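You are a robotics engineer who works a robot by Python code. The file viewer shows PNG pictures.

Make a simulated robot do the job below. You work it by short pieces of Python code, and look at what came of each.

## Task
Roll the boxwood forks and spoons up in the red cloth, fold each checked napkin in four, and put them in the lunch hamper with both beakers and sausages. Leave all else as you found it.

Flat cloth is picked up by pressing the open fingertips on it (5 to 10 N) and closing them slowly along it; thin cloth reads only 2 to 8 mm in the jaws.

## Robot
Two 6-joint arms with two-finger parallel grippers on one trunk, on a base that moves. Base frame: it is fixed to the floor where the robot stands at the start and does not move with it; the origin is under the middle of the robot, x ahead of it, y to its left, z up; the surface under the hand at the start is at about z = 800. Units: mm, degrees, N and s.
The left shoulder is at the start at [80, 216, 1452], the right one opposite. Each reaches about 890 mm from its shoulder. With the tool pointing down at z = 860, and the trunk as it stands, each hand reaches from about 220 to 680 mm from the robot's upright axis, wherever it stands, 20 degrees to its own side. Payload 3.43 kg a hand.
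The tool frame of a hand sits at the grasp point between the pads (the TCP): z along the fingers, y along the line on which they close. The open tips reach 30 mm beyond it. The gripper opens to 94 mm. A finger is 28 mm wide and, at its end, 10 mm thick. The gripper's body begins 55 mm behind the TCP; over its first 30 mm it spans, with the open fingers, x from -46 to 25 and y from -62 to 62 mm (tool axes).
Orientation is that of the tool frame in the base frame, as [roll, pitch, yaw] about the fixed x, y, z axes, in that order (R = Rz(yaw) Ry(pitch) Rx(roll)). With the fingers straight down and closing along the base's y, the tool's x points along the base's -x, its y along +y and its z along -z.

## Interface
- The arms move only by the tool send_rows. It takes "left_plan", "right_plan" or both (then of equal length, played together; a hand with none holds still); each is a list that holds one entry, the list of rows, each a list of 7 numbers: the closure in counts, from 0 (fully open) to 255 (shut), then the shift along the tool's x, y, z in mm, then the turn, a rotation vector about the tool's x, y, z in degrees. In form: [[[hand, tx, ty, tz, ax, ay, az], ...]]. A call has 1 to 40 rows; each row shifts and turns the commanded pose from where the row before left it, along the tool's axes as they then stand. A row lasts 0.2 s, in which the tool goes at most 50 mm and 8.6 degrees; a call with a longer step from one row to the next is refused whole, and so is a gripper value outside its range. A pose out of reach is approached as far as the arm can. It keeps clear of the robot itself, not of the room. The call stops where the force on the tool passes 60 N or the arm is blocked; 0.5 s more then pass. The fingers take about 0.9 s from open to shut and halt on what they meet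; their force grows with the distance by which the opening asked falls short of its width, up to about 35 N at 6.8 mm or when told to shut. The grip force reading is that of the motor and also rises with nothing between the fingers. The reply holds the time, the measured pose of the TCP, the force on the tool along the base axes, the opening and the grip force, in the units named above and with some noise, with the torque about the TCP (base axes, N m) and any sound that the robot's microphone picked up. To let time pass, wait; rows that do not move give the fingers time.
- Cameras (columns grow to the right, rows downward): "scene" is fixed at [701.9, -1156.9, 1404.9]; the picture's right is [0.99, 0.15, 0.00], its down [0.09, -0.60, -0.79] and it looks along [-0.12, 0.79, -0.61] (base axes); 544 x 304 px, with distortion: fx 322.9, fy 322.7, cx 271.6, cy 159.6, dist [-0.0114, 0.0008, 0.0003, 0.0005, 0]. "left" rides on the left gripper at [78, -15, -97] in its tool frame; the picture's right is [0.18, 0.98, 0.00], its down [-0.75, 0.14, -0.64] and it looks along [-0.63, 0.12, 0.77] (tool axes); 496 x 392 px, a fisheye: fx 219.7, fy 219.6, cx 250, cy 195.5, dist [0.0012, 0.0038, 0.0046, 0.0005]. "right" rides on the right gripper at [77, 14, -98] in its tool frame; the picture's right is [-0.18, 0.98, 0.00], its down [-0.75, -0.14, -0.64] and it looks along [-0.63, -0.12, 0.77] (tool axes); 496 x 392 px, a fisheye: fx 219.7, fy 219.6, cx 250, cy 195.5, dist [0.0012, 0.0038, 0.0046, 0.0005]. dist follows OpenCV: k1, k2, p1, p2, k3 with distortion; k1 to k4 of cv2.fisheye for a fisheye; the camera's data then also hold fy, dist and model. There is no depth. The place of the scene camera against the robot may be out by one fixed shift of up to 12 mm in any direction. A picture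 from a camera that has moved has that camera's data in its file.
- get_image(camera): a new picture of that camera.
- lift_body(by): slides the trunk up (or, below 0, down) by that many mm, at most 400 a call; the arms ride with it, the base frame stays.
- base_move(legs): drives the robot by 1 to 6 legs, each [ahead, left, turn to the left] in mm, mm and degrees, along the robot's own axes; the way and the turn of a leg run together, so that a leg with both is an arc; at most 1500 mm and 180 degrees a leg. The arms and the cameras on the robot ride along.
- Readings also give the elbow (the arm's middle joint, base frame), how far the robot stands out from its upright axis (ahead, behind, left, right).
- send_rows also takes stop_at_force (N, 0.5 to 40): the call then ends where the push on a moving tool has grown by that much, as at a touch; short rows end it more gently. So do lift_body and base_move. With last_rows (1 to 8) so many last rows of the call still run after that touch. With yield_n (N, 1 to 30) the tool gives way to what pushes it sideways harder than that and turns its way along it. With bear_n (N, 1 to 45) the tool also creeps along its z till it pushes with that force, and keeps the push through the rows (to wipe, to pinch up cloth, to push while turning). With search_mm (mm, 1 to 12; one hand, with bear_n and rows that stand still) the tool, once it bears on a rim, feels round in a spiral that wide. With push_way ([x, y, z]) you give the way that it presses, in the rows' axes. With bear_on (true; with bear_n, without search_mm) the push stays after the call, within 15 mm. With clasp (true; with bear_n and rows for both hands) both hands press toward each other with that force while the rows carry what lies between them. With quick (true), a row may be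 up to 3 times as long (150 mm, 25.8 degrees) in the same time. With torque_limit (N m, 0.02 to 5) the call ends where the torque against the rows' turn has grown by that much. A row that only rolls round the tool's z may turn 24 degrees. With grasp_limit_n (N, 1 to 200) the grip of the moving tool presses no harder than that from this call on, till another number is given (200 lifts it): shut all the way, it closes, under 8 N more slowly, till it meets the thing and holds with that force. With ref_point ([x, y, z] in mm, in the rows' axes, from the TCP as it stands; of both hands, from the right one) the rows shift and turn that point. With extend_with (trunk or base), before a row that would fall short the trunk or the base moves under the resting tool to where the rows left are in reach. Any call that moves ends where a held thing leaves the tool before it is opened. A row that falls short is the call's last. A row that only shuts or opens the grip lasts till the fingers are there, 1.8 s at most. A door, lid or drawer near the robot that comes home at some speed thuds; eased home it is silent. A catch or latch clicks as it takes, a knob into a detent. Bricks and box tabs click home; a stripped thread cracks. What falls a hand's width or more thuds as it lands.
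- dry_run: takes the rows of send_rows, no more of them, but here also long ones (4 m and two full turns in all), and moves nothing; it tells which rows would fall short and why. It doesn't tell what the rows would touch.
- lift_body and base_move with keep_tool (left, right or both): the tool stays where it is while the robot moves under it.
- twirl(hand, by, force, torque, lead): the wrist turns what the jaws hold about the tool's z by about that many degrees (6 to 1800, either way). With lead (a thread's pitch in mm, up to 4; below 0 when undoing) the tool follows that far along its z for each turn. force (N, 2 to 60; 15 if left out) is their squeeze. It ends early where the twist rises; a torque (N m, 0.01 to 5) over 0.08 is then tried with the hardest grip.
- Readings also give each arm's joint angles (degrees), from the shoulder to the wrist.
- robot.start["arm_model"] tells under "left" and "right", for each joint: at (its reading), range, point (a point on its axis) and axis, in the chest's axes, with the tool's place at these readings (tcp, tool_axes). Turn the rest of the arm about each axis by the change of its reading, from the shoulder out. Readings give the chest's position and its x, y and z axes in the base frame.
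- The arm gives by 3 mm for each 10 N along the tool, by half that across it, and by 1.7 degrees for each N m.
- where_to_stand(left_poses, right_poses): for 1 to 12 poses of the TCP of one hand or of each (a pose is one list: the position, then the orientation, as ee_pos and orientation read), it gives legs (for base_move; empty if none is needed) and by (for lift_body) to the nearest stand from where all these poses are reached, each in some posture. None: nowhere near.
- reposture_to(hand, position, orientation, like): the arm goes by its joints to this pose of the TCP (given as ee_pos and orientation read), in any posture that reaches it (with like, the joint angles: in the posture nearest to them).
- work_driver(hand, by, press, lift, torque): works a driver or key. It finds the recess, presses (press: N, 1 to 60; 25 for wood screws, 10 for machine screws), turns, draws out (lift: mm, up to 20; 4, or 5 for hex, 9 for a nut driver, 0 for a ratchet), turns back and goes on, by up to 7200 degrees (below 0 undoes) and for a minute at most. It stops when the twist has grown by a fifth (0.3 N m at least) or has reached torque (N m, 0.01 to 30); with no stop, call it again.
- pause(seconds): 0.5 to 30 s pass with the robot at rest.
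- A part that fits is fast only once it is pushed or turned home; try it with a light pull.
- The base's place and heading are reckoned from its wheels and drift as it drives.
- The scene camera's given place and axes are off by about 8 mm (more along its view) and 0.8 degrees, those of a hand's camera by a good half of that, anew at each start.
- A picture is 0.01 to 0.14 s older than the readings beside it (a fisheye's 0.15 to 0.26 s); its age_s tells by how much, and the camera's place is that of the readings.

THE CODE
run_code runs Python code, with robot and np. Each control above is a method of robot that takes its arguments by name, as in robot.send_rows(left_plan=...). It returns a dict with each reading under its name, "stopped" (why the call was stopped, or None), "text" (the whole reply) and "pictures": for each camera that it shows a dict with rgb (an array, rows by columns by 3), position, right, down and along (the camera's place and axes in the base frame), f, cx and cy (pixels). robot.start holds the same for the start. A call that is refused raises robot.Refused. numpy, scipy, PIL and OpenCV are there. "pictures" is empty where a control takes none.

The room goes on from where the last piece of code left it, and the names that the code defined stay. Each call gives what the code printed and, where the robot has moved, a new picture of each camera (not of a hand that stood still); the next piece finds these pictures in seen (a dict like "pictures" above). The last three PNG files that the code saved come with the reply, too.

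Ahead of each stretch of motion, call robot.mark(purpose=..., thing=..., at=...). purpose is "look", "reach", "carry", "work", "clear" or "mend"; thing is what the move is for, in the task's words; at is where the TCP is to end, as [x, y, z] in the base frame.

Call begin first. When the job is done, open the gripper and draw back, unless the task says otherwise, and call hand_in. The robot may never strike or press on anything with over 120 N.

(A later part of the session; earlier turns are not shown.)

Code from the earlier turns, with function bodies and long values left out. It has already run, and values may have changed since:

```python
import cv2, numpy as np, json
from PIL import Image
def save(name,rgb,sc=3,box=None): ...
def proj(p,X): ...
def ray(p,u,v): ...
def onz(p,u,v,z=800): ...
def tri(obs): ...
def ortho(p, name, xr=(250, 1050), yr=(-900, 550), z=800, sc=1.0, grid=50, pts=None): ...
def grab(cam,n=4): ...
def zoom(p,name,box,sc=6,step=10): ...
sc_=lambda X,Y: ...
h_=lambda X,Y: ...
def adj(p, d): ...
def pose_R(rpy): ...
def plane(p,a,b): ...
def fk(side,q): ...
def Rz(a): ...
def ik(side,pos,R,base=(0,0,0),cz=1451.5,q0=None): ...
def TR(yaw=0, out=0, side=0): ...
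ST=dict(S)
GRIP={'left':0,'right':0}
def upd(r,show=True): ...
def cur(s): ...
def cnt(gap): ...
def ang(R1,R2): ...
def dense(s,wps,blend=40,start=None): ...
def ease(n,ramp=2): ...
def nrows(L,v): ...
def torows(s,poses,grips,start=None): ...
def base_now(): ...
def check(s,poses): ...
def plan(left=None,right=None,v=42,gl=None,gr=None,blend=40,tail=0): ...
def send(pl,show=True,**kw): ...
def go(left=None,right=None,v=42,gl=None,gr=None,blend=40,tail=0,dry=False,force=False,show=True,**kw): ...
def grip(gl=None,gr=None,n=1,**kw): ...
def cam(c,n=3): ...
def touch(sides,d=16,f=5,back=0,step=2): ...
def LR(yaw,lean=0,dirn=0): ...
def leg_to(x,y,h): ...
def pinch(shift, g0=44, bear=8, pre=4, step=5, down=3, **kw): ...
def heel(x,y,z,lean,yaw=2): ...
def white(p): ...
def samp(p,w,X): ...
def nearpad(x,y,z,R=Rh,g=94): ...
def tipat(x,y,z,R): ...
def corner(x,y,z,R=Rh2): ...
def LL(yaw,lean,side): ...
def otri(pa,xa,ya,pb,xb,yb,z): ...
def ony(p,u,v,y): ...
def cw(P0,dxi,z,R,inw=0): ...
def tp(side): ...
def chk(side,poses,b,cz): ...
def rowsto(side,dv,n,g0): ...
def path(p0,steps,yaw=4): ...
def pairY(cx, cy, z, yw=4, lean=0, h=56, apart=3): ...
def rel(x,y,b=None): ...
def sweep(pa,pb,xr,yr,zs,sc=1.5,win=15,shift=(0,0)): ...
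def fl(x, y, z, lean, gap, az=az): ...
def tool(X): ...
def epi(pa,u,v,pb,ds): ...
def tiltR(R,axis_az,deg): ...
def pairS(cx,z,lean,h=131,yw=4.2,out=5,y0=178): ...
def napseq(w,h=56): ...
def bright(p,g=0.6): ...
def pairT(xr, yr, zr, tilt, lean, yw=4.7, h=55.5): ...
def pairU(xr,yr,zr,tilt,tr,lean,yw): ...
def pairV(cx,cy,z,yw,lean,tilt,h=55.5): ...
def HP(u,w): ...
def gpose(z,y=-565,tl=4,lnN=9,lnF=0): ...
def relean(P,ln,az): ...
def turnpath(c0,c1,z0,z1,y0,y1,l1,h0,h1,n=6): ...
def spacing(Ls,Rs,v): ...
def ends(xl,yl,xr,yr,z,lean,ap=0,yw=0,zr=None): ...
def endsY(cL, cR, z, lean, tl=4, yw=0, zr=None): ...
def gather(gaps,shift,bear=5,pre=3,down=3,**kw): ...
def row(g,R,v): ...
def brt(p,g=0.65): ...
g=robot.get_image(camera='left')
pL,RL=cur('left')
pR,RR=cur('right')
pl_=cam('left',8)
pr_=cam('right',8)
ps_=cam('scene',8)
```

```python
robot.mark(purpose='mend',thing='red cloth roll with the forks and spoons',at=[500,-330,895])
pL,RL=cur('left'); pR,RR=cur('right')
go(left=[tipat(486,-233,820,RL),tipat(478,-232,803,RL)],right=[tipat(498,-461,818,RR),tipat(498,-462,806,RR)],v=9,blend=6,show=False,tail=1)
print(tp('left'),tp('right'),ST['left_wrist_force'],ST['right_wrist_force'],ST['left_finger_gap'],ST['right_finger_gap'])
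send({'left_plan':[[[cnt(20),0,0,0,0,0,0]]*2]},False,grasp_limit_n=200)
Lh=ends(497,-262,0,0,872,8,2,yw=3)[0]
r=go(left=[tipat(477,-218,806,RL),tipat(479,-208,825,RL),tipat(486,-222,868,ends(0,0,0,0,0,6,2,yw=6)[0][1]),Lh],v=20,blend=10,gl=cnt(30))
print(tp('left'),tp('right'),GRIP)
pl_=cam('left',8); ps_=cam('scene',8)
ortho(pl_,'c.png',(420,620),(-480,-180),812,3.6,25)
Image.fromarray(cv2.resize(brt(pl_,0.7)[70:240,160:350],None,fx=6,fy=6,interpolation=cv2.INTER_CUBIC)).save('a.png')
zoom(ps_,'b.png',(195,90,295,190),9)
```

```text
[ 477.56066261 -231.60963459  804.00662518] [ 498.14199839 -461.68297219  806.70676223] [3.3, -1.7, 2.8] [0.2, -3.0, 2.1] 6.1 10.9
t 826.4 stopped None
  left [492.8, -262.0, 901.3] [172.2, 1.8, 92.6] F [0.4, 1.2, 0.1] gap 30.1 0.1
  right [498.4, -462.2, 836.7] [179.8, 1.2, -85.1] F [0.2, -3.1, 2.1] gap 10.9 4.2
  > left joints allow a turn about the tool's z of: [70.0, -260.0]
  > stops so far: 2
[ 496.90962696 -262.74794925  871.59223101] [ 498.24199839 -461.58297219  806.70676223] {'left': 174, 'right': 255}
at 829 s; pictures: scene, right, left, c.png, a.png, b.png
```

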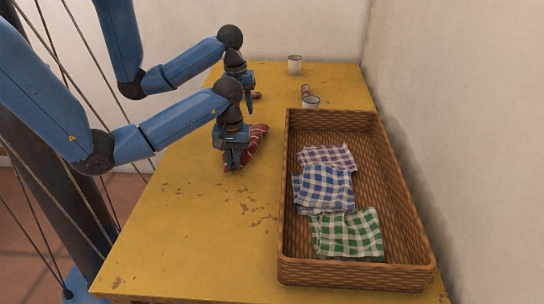

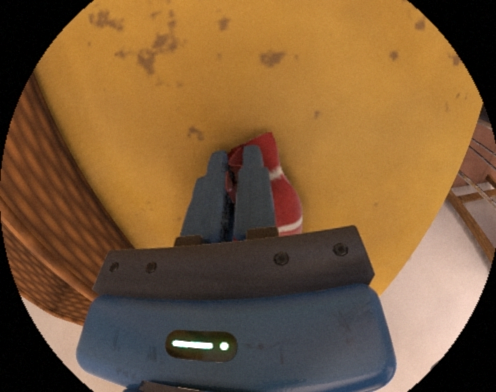

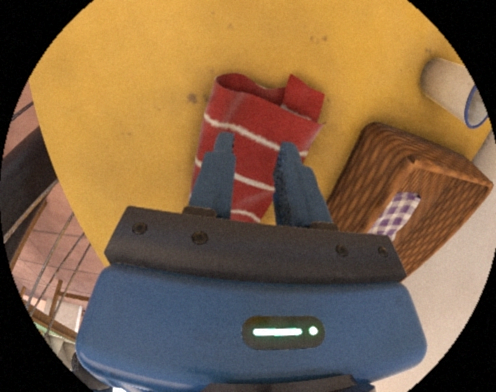

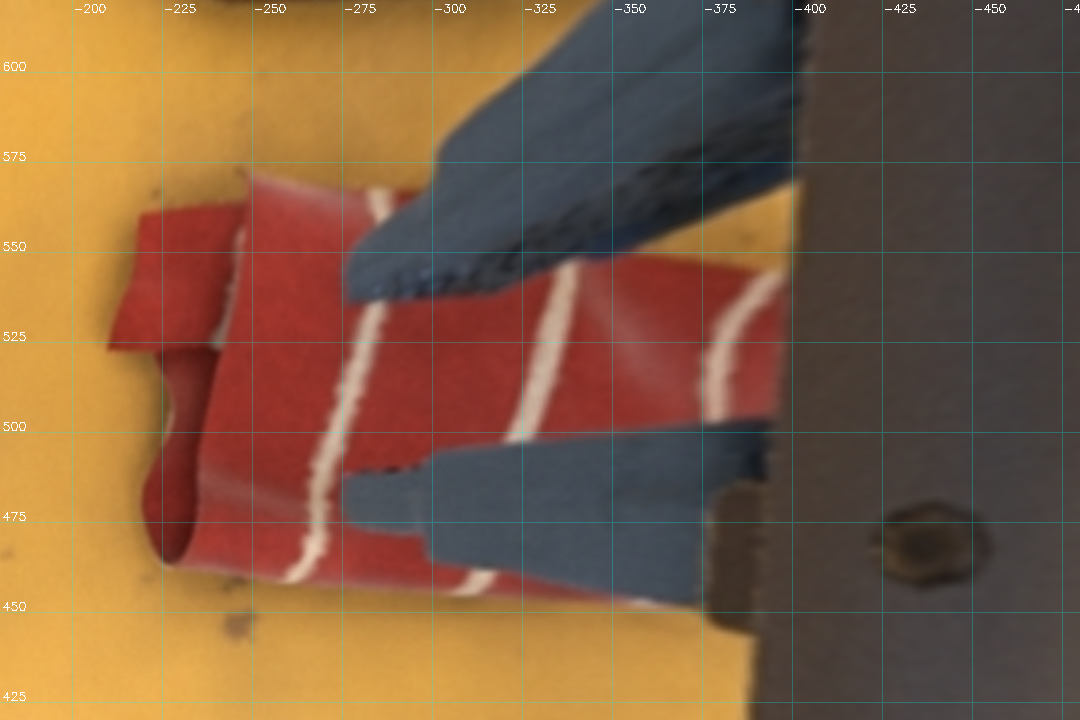

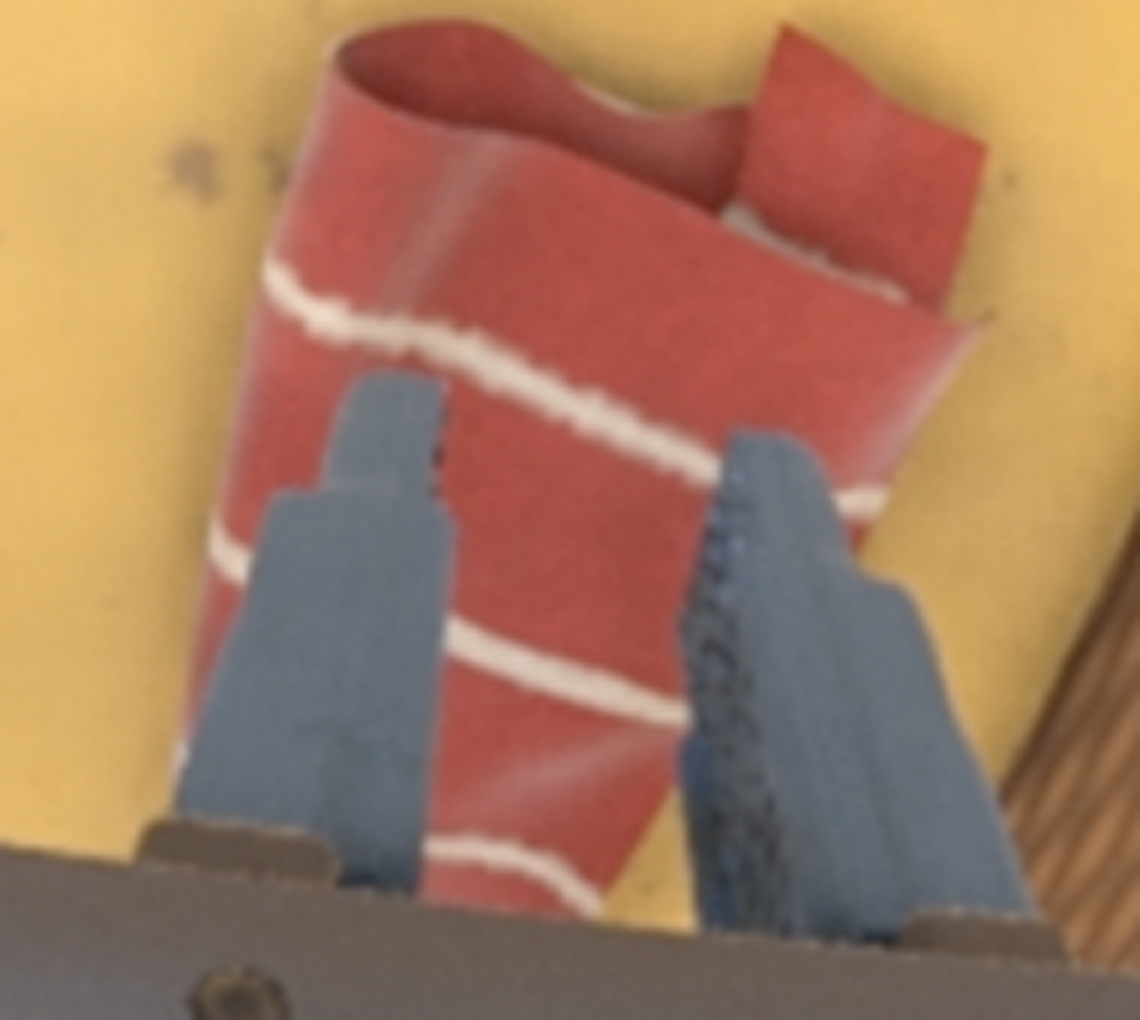

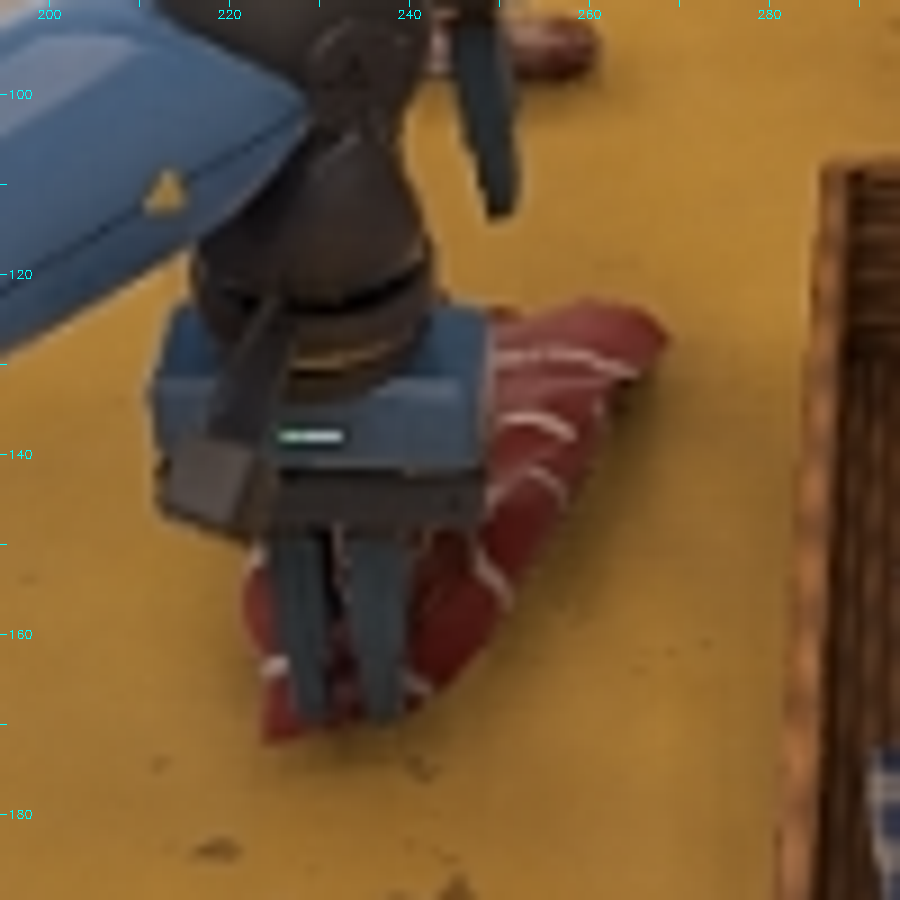

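```python
for nm,uv in [('corner',(290.5,73.5)),('crease end',(324.5,94.5)),('bottom edge',(284,87)),('bottom edge2',(266,88))]:
    print(nm,[onz(pl_,*uv,z).round() for z in (802,808,814)])
robot.mark(purpose='mend',thing='red cloth roll with the forks and spoons',at=[530,-213,835])
Rg=ends(0,0,0,0,0,3,0,yw=-8)[0][1]
r=go(left=[tipat(520,-222,858,Rg),tipat(530,-212,832,Rg),tipat(530,-212,818,Rg)],v=20,blend=10,gl=cnt(40),tail=1)
print(tp('left'))
pl_=cam('left',8)
ortho(pl_,'c.png',(440,600),(-300,-170),804,5.5,10)
Image.fromarray(cv2.resize(brt(pl_,0.7)[100:230,170:330],None,fx=7,fy=7,interpolation=cv2.INTER_CUBIC)).save('a.png')
```

```text
corner [array([ 527., -211.,  802.]), array([ 525., -210.,  808.]), array([ 523., -209.,  814.])]
crease end [array([ 567., -221.,  802.]), array([ 563., -220.,  808.]), array([ 560., -219.,  814.])]
bottom edge [array([ 525., -225.,  802.]), array([ 523., -224.,  808.]), array([ 521., -223.,  814.])]
bottom edge2 [array([ 509., -230.,  802.]), array([ 508., -228.,  808.]), array([ 506., -227.,  814.])]
t 830.9 stopped None
  left [528.9, -211.2, 848.3] [176.8, 0.2, 82.2] F [0.8, -0.8, 1.4] gap 40.3 0.1
  right [498.4, -462.2, 836.7] [179.8, 1.2, -85.1] F [0.2, -3.1, 1.9] gap 10.9 5.1
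  > left joints allow a turn about the tool's z of: [50.0, -280.0]
  > stops so far: 2
[ 530.54496115 -211.53086431  818.34695956]
at 832 s; pictures: scene, left, c.png, a.png
```

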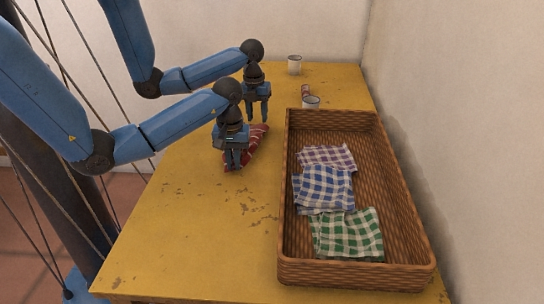

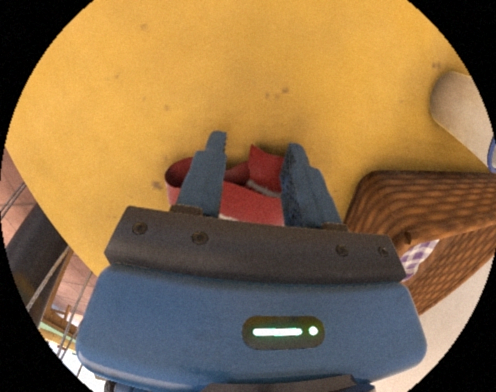

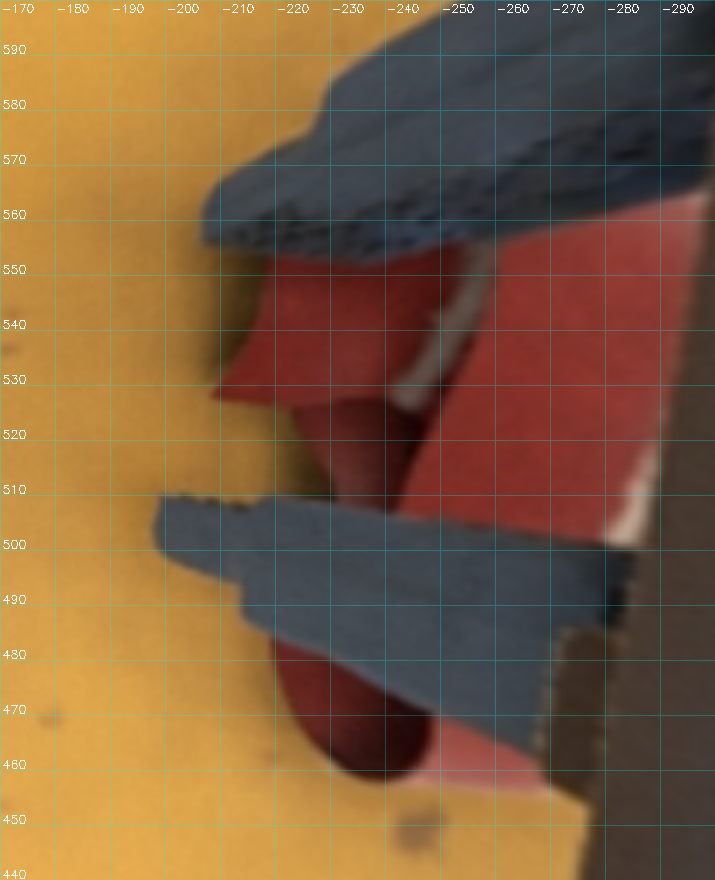

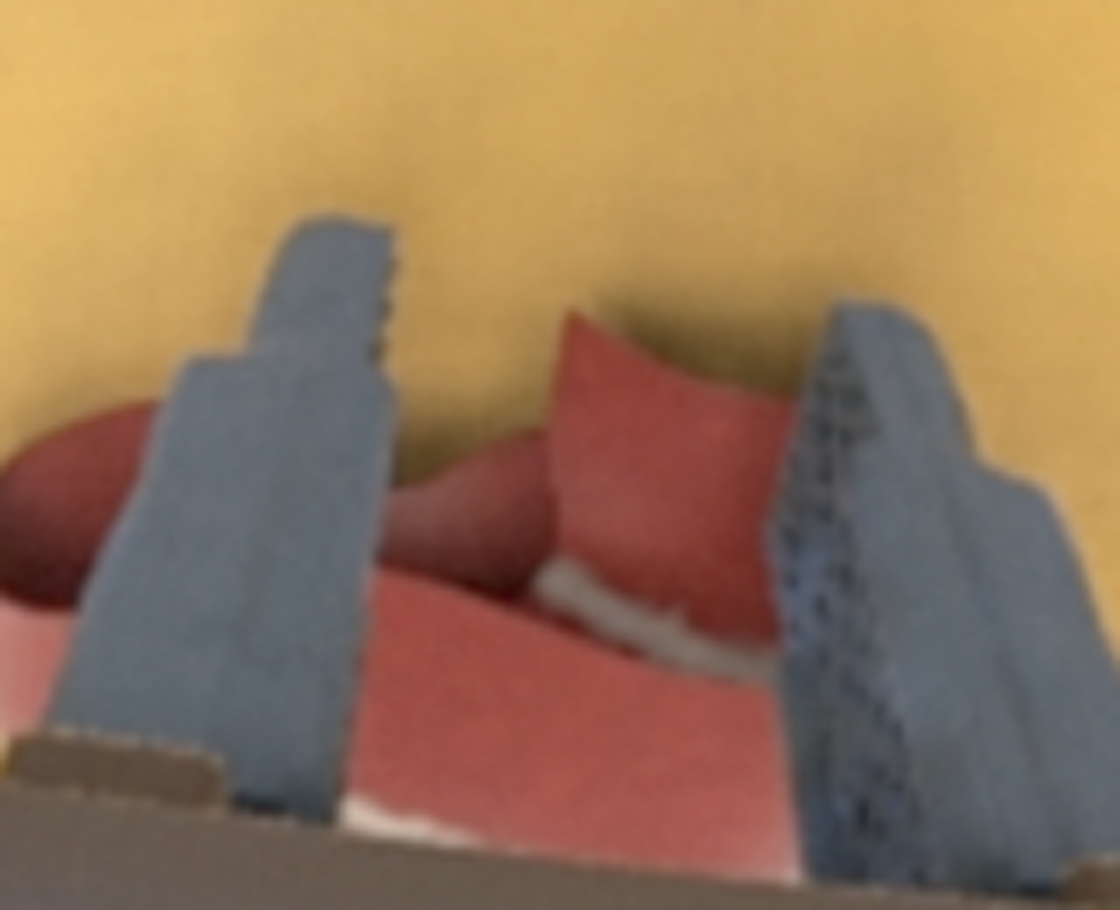

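```python
Rg=ends(0,0,0,0,0,2,0,yw=-8)[0][1]
go(left=[tipat(532,-214,806,Rg)],v=10,show=False)
r=pinch({'left':(-7,1)},g0=40,bear=6,step=4)
print(tp('left'),tp('right'))
pl_=cam('left',6); ps_=cam('scene',6)
Image.fromarray(cv2.resize(brt(pl_,0.7)[100:230,170:340],None,fx=7,fy=7,interpolation=cv2.INTER_CUBIC)).save('a.png')
zoom(ps_,'b.png',(195,90,295,190),9)
```

```text
t 838.5 stopped None
  left [524.4, -213.4, 831.7] [177.8, -0.4, 81.9] F [3.4, -1.9, 6.7] gap 9.0 12.3
  right [498.3, -462.4, 836.7] [179.8, 1.3, -85.1] F [0.2, -3.1, 2.0] gap 10.9 5.2
  > left joints allow a turn about the tool's z of: [50.0, -280.0]
  > stops so far: 2
[ 525.56963347 -213.35507114  801.72284305] [ 498.13752706 -461.73081641  806.70790444]
at 839 s; pictures: scene, left, a.png, b.png
```

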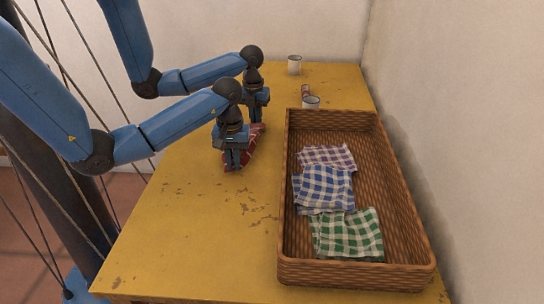

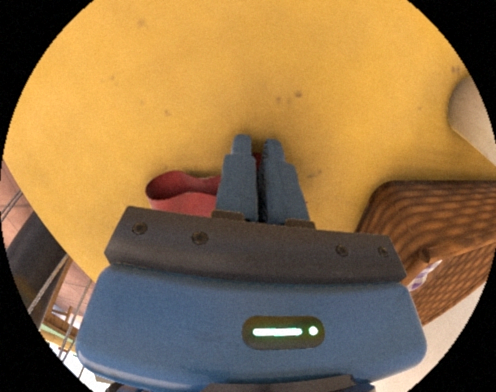

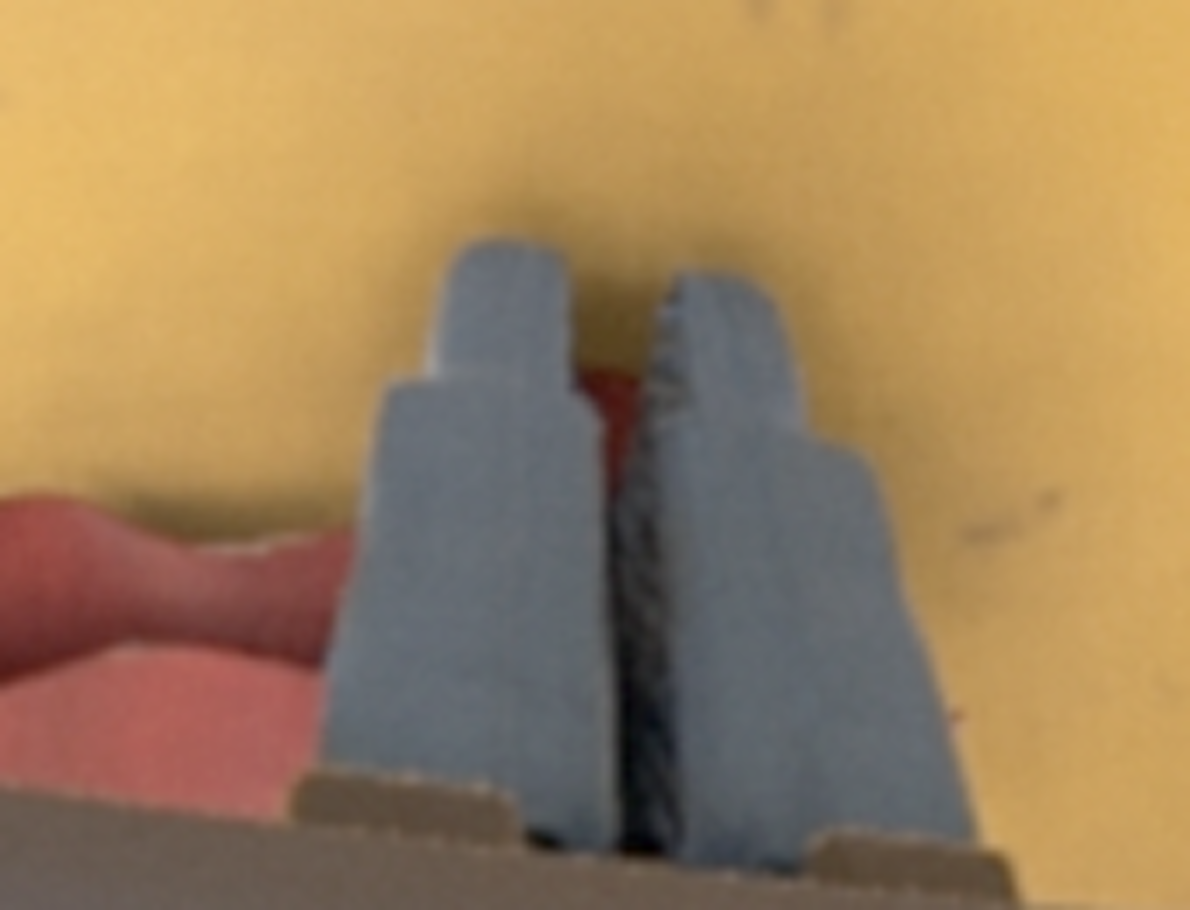

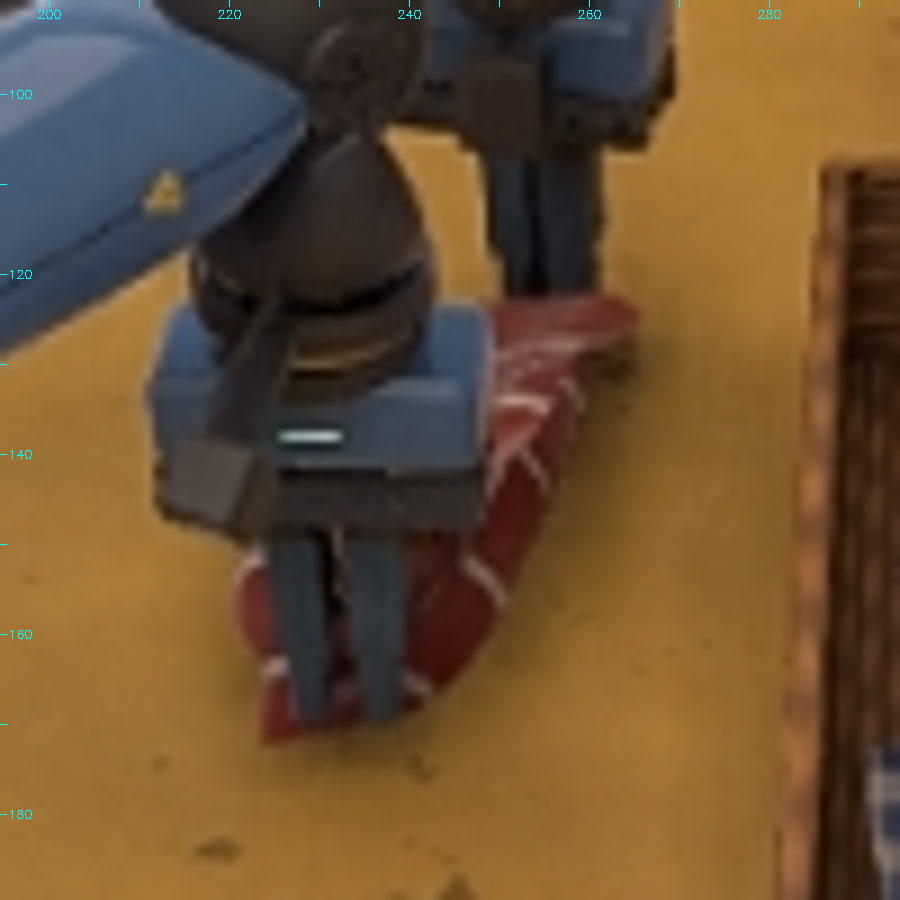

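```python
robot.mark(purpose='work',thing='red cloth roll with the forks and spoons',at=[478,-213,852])
pL,RL=cur('left')
r=go(left=[tipat(523,-215,818,RL),tipat(505,-216,828,RL),tipat(488,-214,826,RL)],v=8,blend=8,tail=1)
print(tp('left'))
pl_=cam('left',6); ps_=cam('scene',6)
Image.fromarray(cv2.resize(brt(pl_,0.7)[100:235,160:360],None,fx=6,fy=6,interpolation=cv2.INTER_CUBIC)).save('a.png')
zoom(ps_,'b.png',(195,90,295,190),9)
ortho(pl_,'c.png',(410,600),(-330,-170),806,4.5,25)
```

```text
t 841.7 stopped None
  left [485.9, -213.4, 854.1] [178.0, -0.3, 81.9] F [2.7, -0.7, 1.0] gap 1.3 34.5
  right [498.4, -462.2, 836.7] [179.8, 1.2, -85.1] F [0.1, -3.2, 1.9] gap 10.9 5.2
  > left joints allow a turn about the tool's z of: [50.0, -280.0]
  > stops so far: 2
[ 486.95865895 -213.39210435  824.11868617]
at 843 s; pictures: scene, left, a.png, b.png, c.png
```

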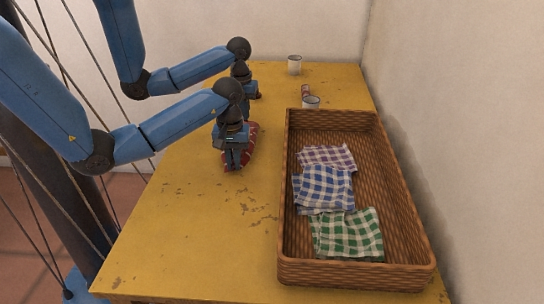

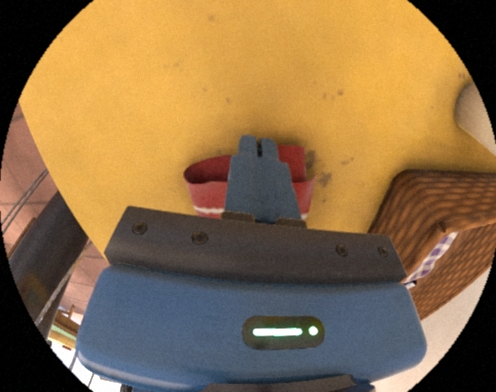

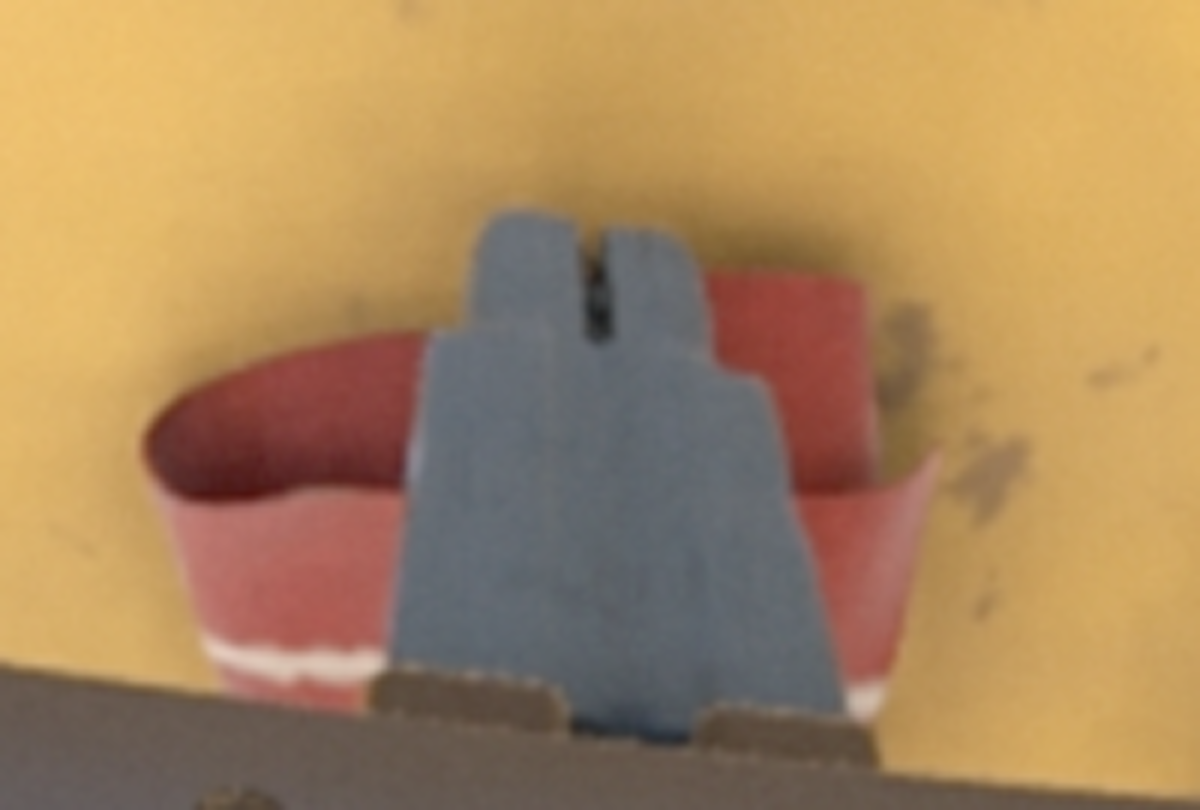

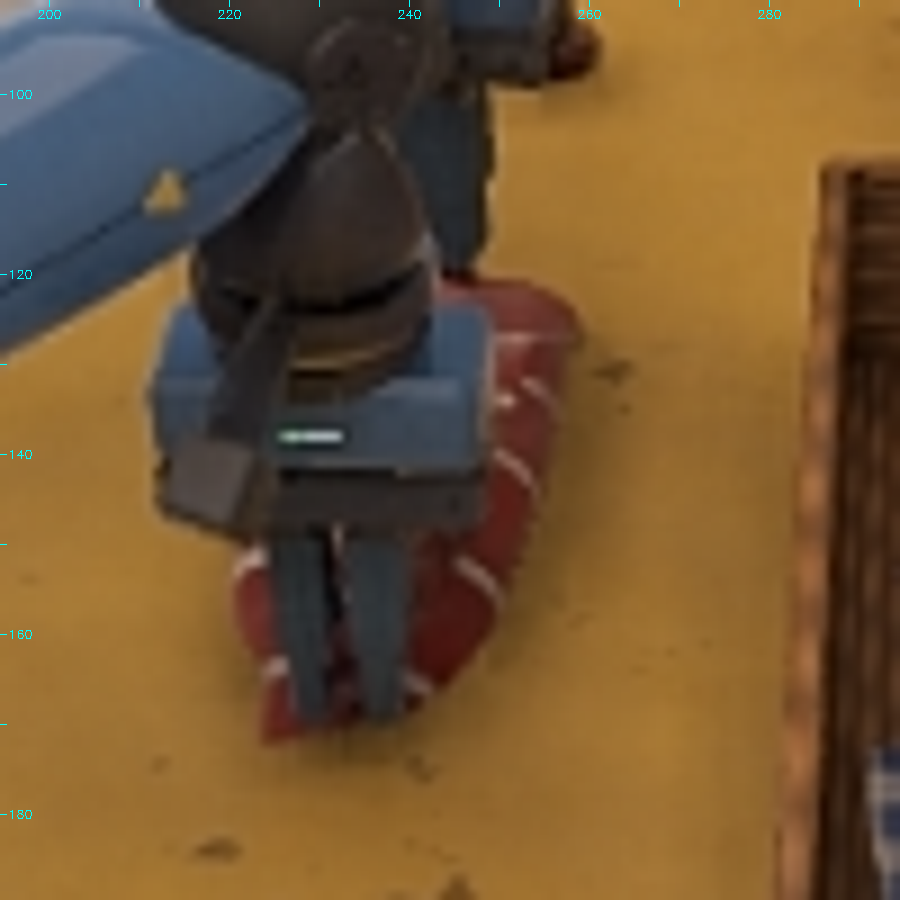

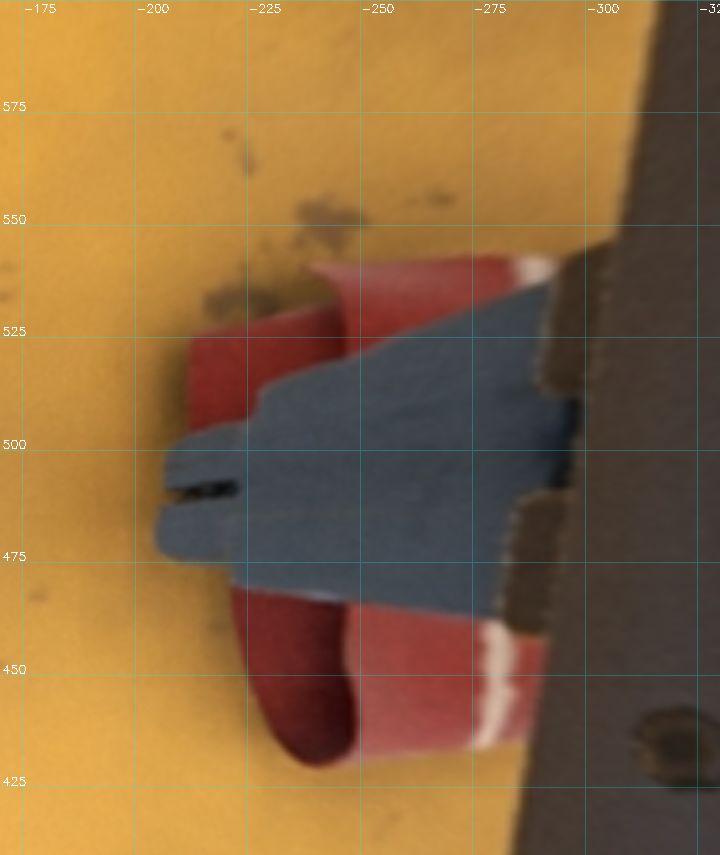

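```python
robot.mark(purpose='reach',thing='red cloth roll with the forks and spoons',at=[490,-400,905])
pL,RL=cur('left'); pR,RR=cur('right')
rr=[row(cnt(g),RR,(0,-2,1)) for g in (22,34,46)]
rl=[row(255,RL,(-3.5,0,0))]*3
send({'left_plan':[rl],'right_plan':[rr]},False,grasp_limit_n=200)
Rh=ends(0,0,490,-425,880,8,2,yw=0)[1]
r=go(right=[tipat(498,-484,825,RR),tipat(497,-475,868,RR),Rh],v=22,blend=12,gr=cnt(60))
print(tp('left'),tp('right'))
pl_=cam('left',6); pr_=cam('right',8); ps_=cam('scene',8)
ortho(pr_,'c.png',(410,600),(-520,-220),812,3.6,25)
Image.fromarray(cv2.resize(brt(pr_,0.7)[50:245,150:350],None,fx=5,fy=5,interpolation=cv2.INTER_CUBIC)).save('a.png')
zoom(ps_,'b.png',(195,90,295,190),9)
```

```text
t 845.5 stopped None
  left [475.9, -213.9, 853.8] [178.0, -0.3, 81.9] F [2.2, -1.4, 1.3] gap 1.3 35.0
  right [486.0, -425.1, 909.6] [-171.9, 1.6, -89.7] F [-1.1, -2.6, -0.1] gap 60.2 0.1
  > right joints allow a turn about the tool's z of: [210.0, -120.0]
  > stops so far: 2
[ 476.95865895 -213.89210435  823.81868617] [ 490.22263687 -424.24858627  879.91087013]
at 846 s; pictures: scene, right, left, c.png, a.png, b.png
```

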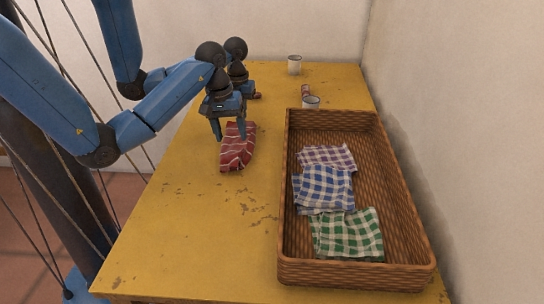

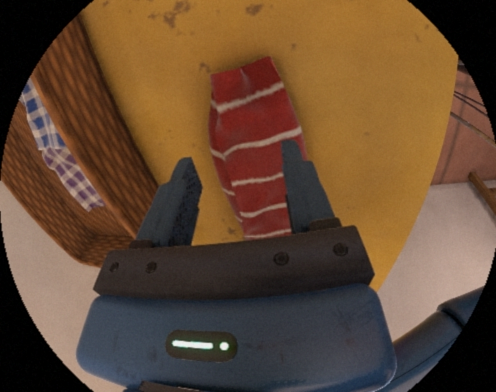

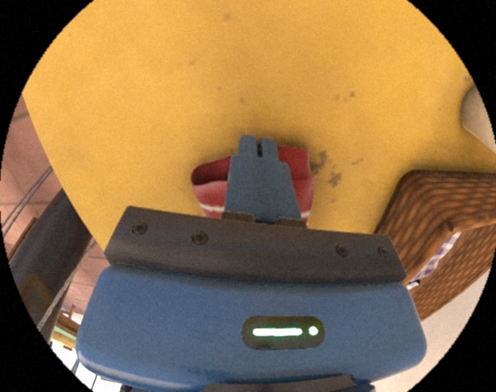

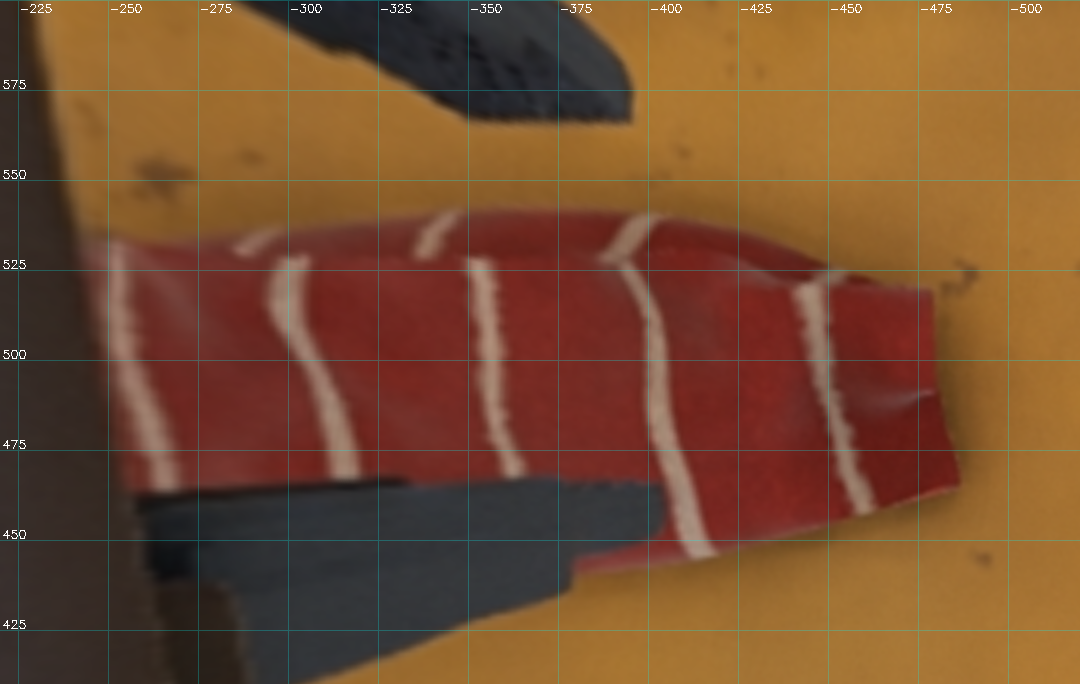

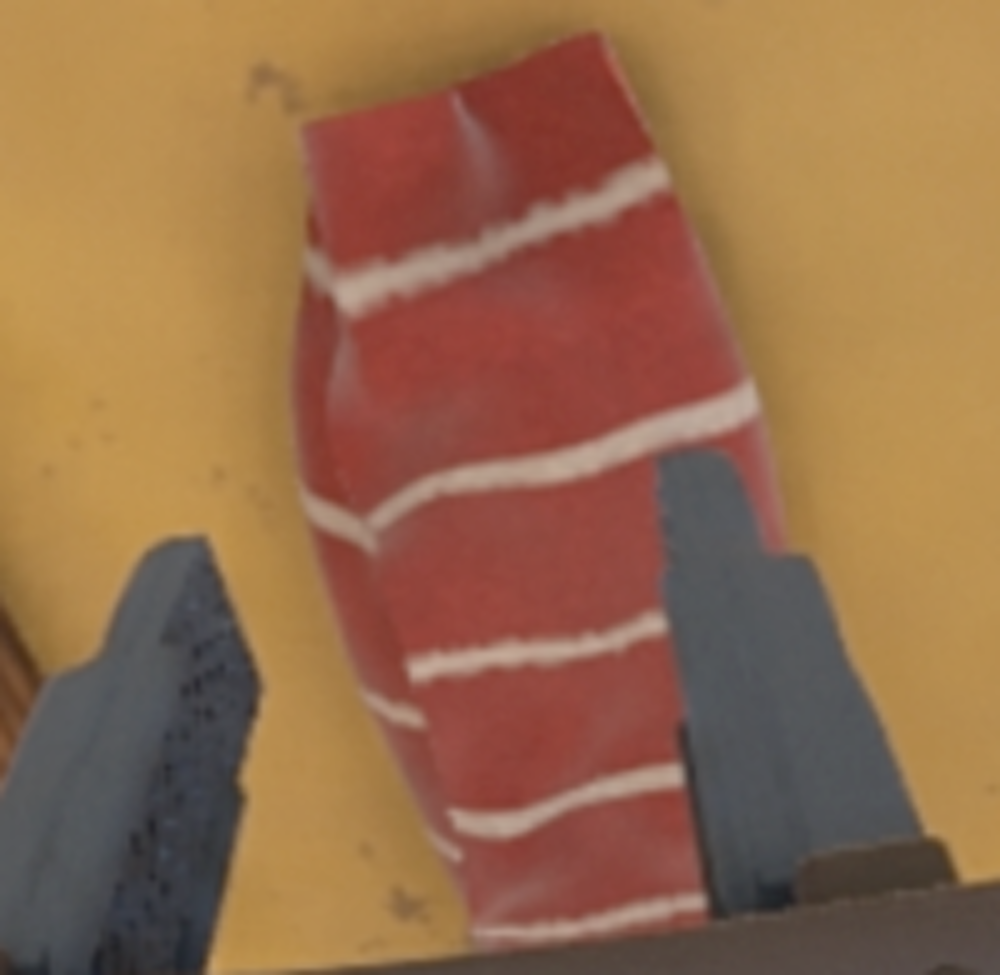

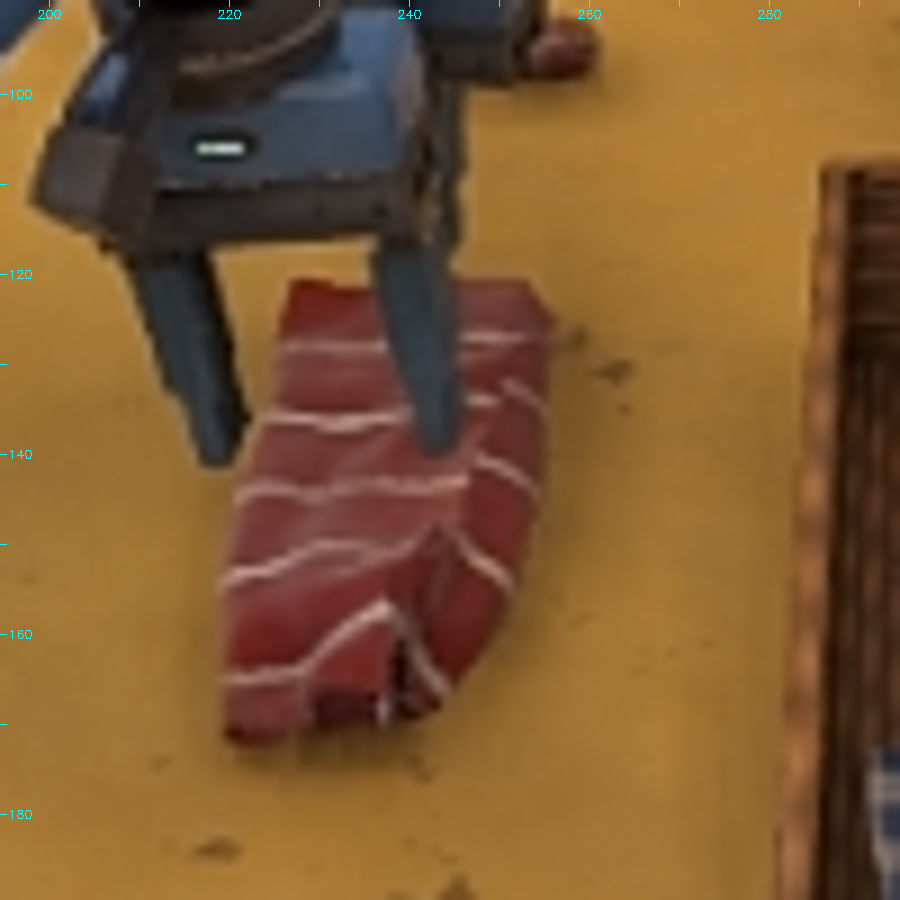

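```python
for nm,a,b_ in [('flap edge s3',(232,183),(246.3,143.2)),('flap edge s4',(224.5,158),(243,148)),('flap edge s2',(240.5,214),(249.5,134)),('far s3',(222,188),(254,144)),('far s4',(210,148),(251.3,154.3)),('near s4',(301,130),(219.3,154))]:
    X,e=tri([(pr_,*a),(ps_,*b_)]); print(nm,X.round(),np.round(e,1).tolist())
for uv in [(221,145),(223.5,136),(225.5,128),(219.3,154)]:
    print(uv,onz(ps_,*uv,808).round())
```

```text
flap edge s3 [ 523. -363.  823.] [[0.0, -0.0], [-0.0, -0.0]]
flap edge s4 [ 520. -400.  831.] [[-0.3, 0.4], [-0.1, 0.1]]
flap edge s2 [ 523. -314.  825.] [[-0.1, 0.3], [-0.1, 0.1]]
far s3 [ 543. -345.  809.] [[-0.1, 0.2], [-0.0, 0.1]]
far s4 [ 543. -399.  808.] [[-0.9, 1.4], [-0.4, 0.5]]
near s4 [ 447. -411.  809.] [[-2.0, 1.3], [-0.7, 0.3]]
(221, 145) [ 441. -362.  808.]
(223.5, 136) [ 436. -311.  808.]
(225.5, 128) [ 430. -263.  808.]
(219.3, 154) [ 449. -409.  808.]
at 846 s; pictures: none, as the robot has not moved
```

```python
robot.mark(purpose='reach',thing='red cloth roll with the forks and spoons',at=[500,-345,833])
def RW(x,z,ln,y=-345): return ends(0,0,x,y,z,ln,2,yw=0)[1]
Ws=[RW(478,862,18,-352),RW(477,838,20),RW(477,823.5,20)]
go(right=Ws,v=20,blend=8,gr=0,dry=True)
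go(right=Ws,v=20,blend=8,gr=0,show=False)
r=go(right=[RW(498,823.5,20),RW(500,816,13)],v=7,blend=5,tail=1)
print(tp('left'),tp('right'))
pl_=cam('left',6); pr_=cam('right',8); ps_=cam('scene',8)
ortho(pr_,'c.png',(410,600),(-480,-280),808,4.5,25)
Image.fromarray(cv2.resize(brt(pr_,0.7)[30:245,120:370],None,fx=4.5,fy=4.5,interpolation=cv2.INTER_CUBIC)).save('a.png')
zoom(ps_,'b.png',(195,90,295,190),9)
```

```text
ik right worst 0 [-61.9  13.9   0.   90.9 -16.3 -92.7 -32.5] elbow z 996.0 rows 9
right hand would fall short: row 5, 6, 7, 8, 9 (row 5: the arm would meet the robot's body; short by 17.0 mm and 2.0 degrees; no clear posture reaches the last pose from here; it does with the base 0.0 mm ahead and 100.0 to the left; it does with the tool turned by [0.0, 15.0, 1.0] degrees about the base axes; with extend_with the robot looks for a place from which the rows are in reach)
t 847.4 stopped None
  left [475.9, -213.8, 853.8] [178.0, -0.3, 81.9] F [2.2, -1.4, 1.1] gap 1.3 35.4
  right [475.4, -379.2, 896.6] [-165.7, 1.7, -89.5] F [-1.1, -2.3, -0.2] gap 94.1 0.1
  > right hand out of reach, approached as far as the arm can: row 2 (row 2: the arm would meet the robot's body; short by 4.0 mm and 0.0 degrees)
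  > right joints allow a turn about the tool's z of: [210.0, -130.0]
  > stops so far: 2
[ 476.95865895 -213.79210435  823.81868617] [ 482.80216237 -378.27295775  867.54232313]
at 848 s; pictures: scene, right, c.png, a.png, b.png
```

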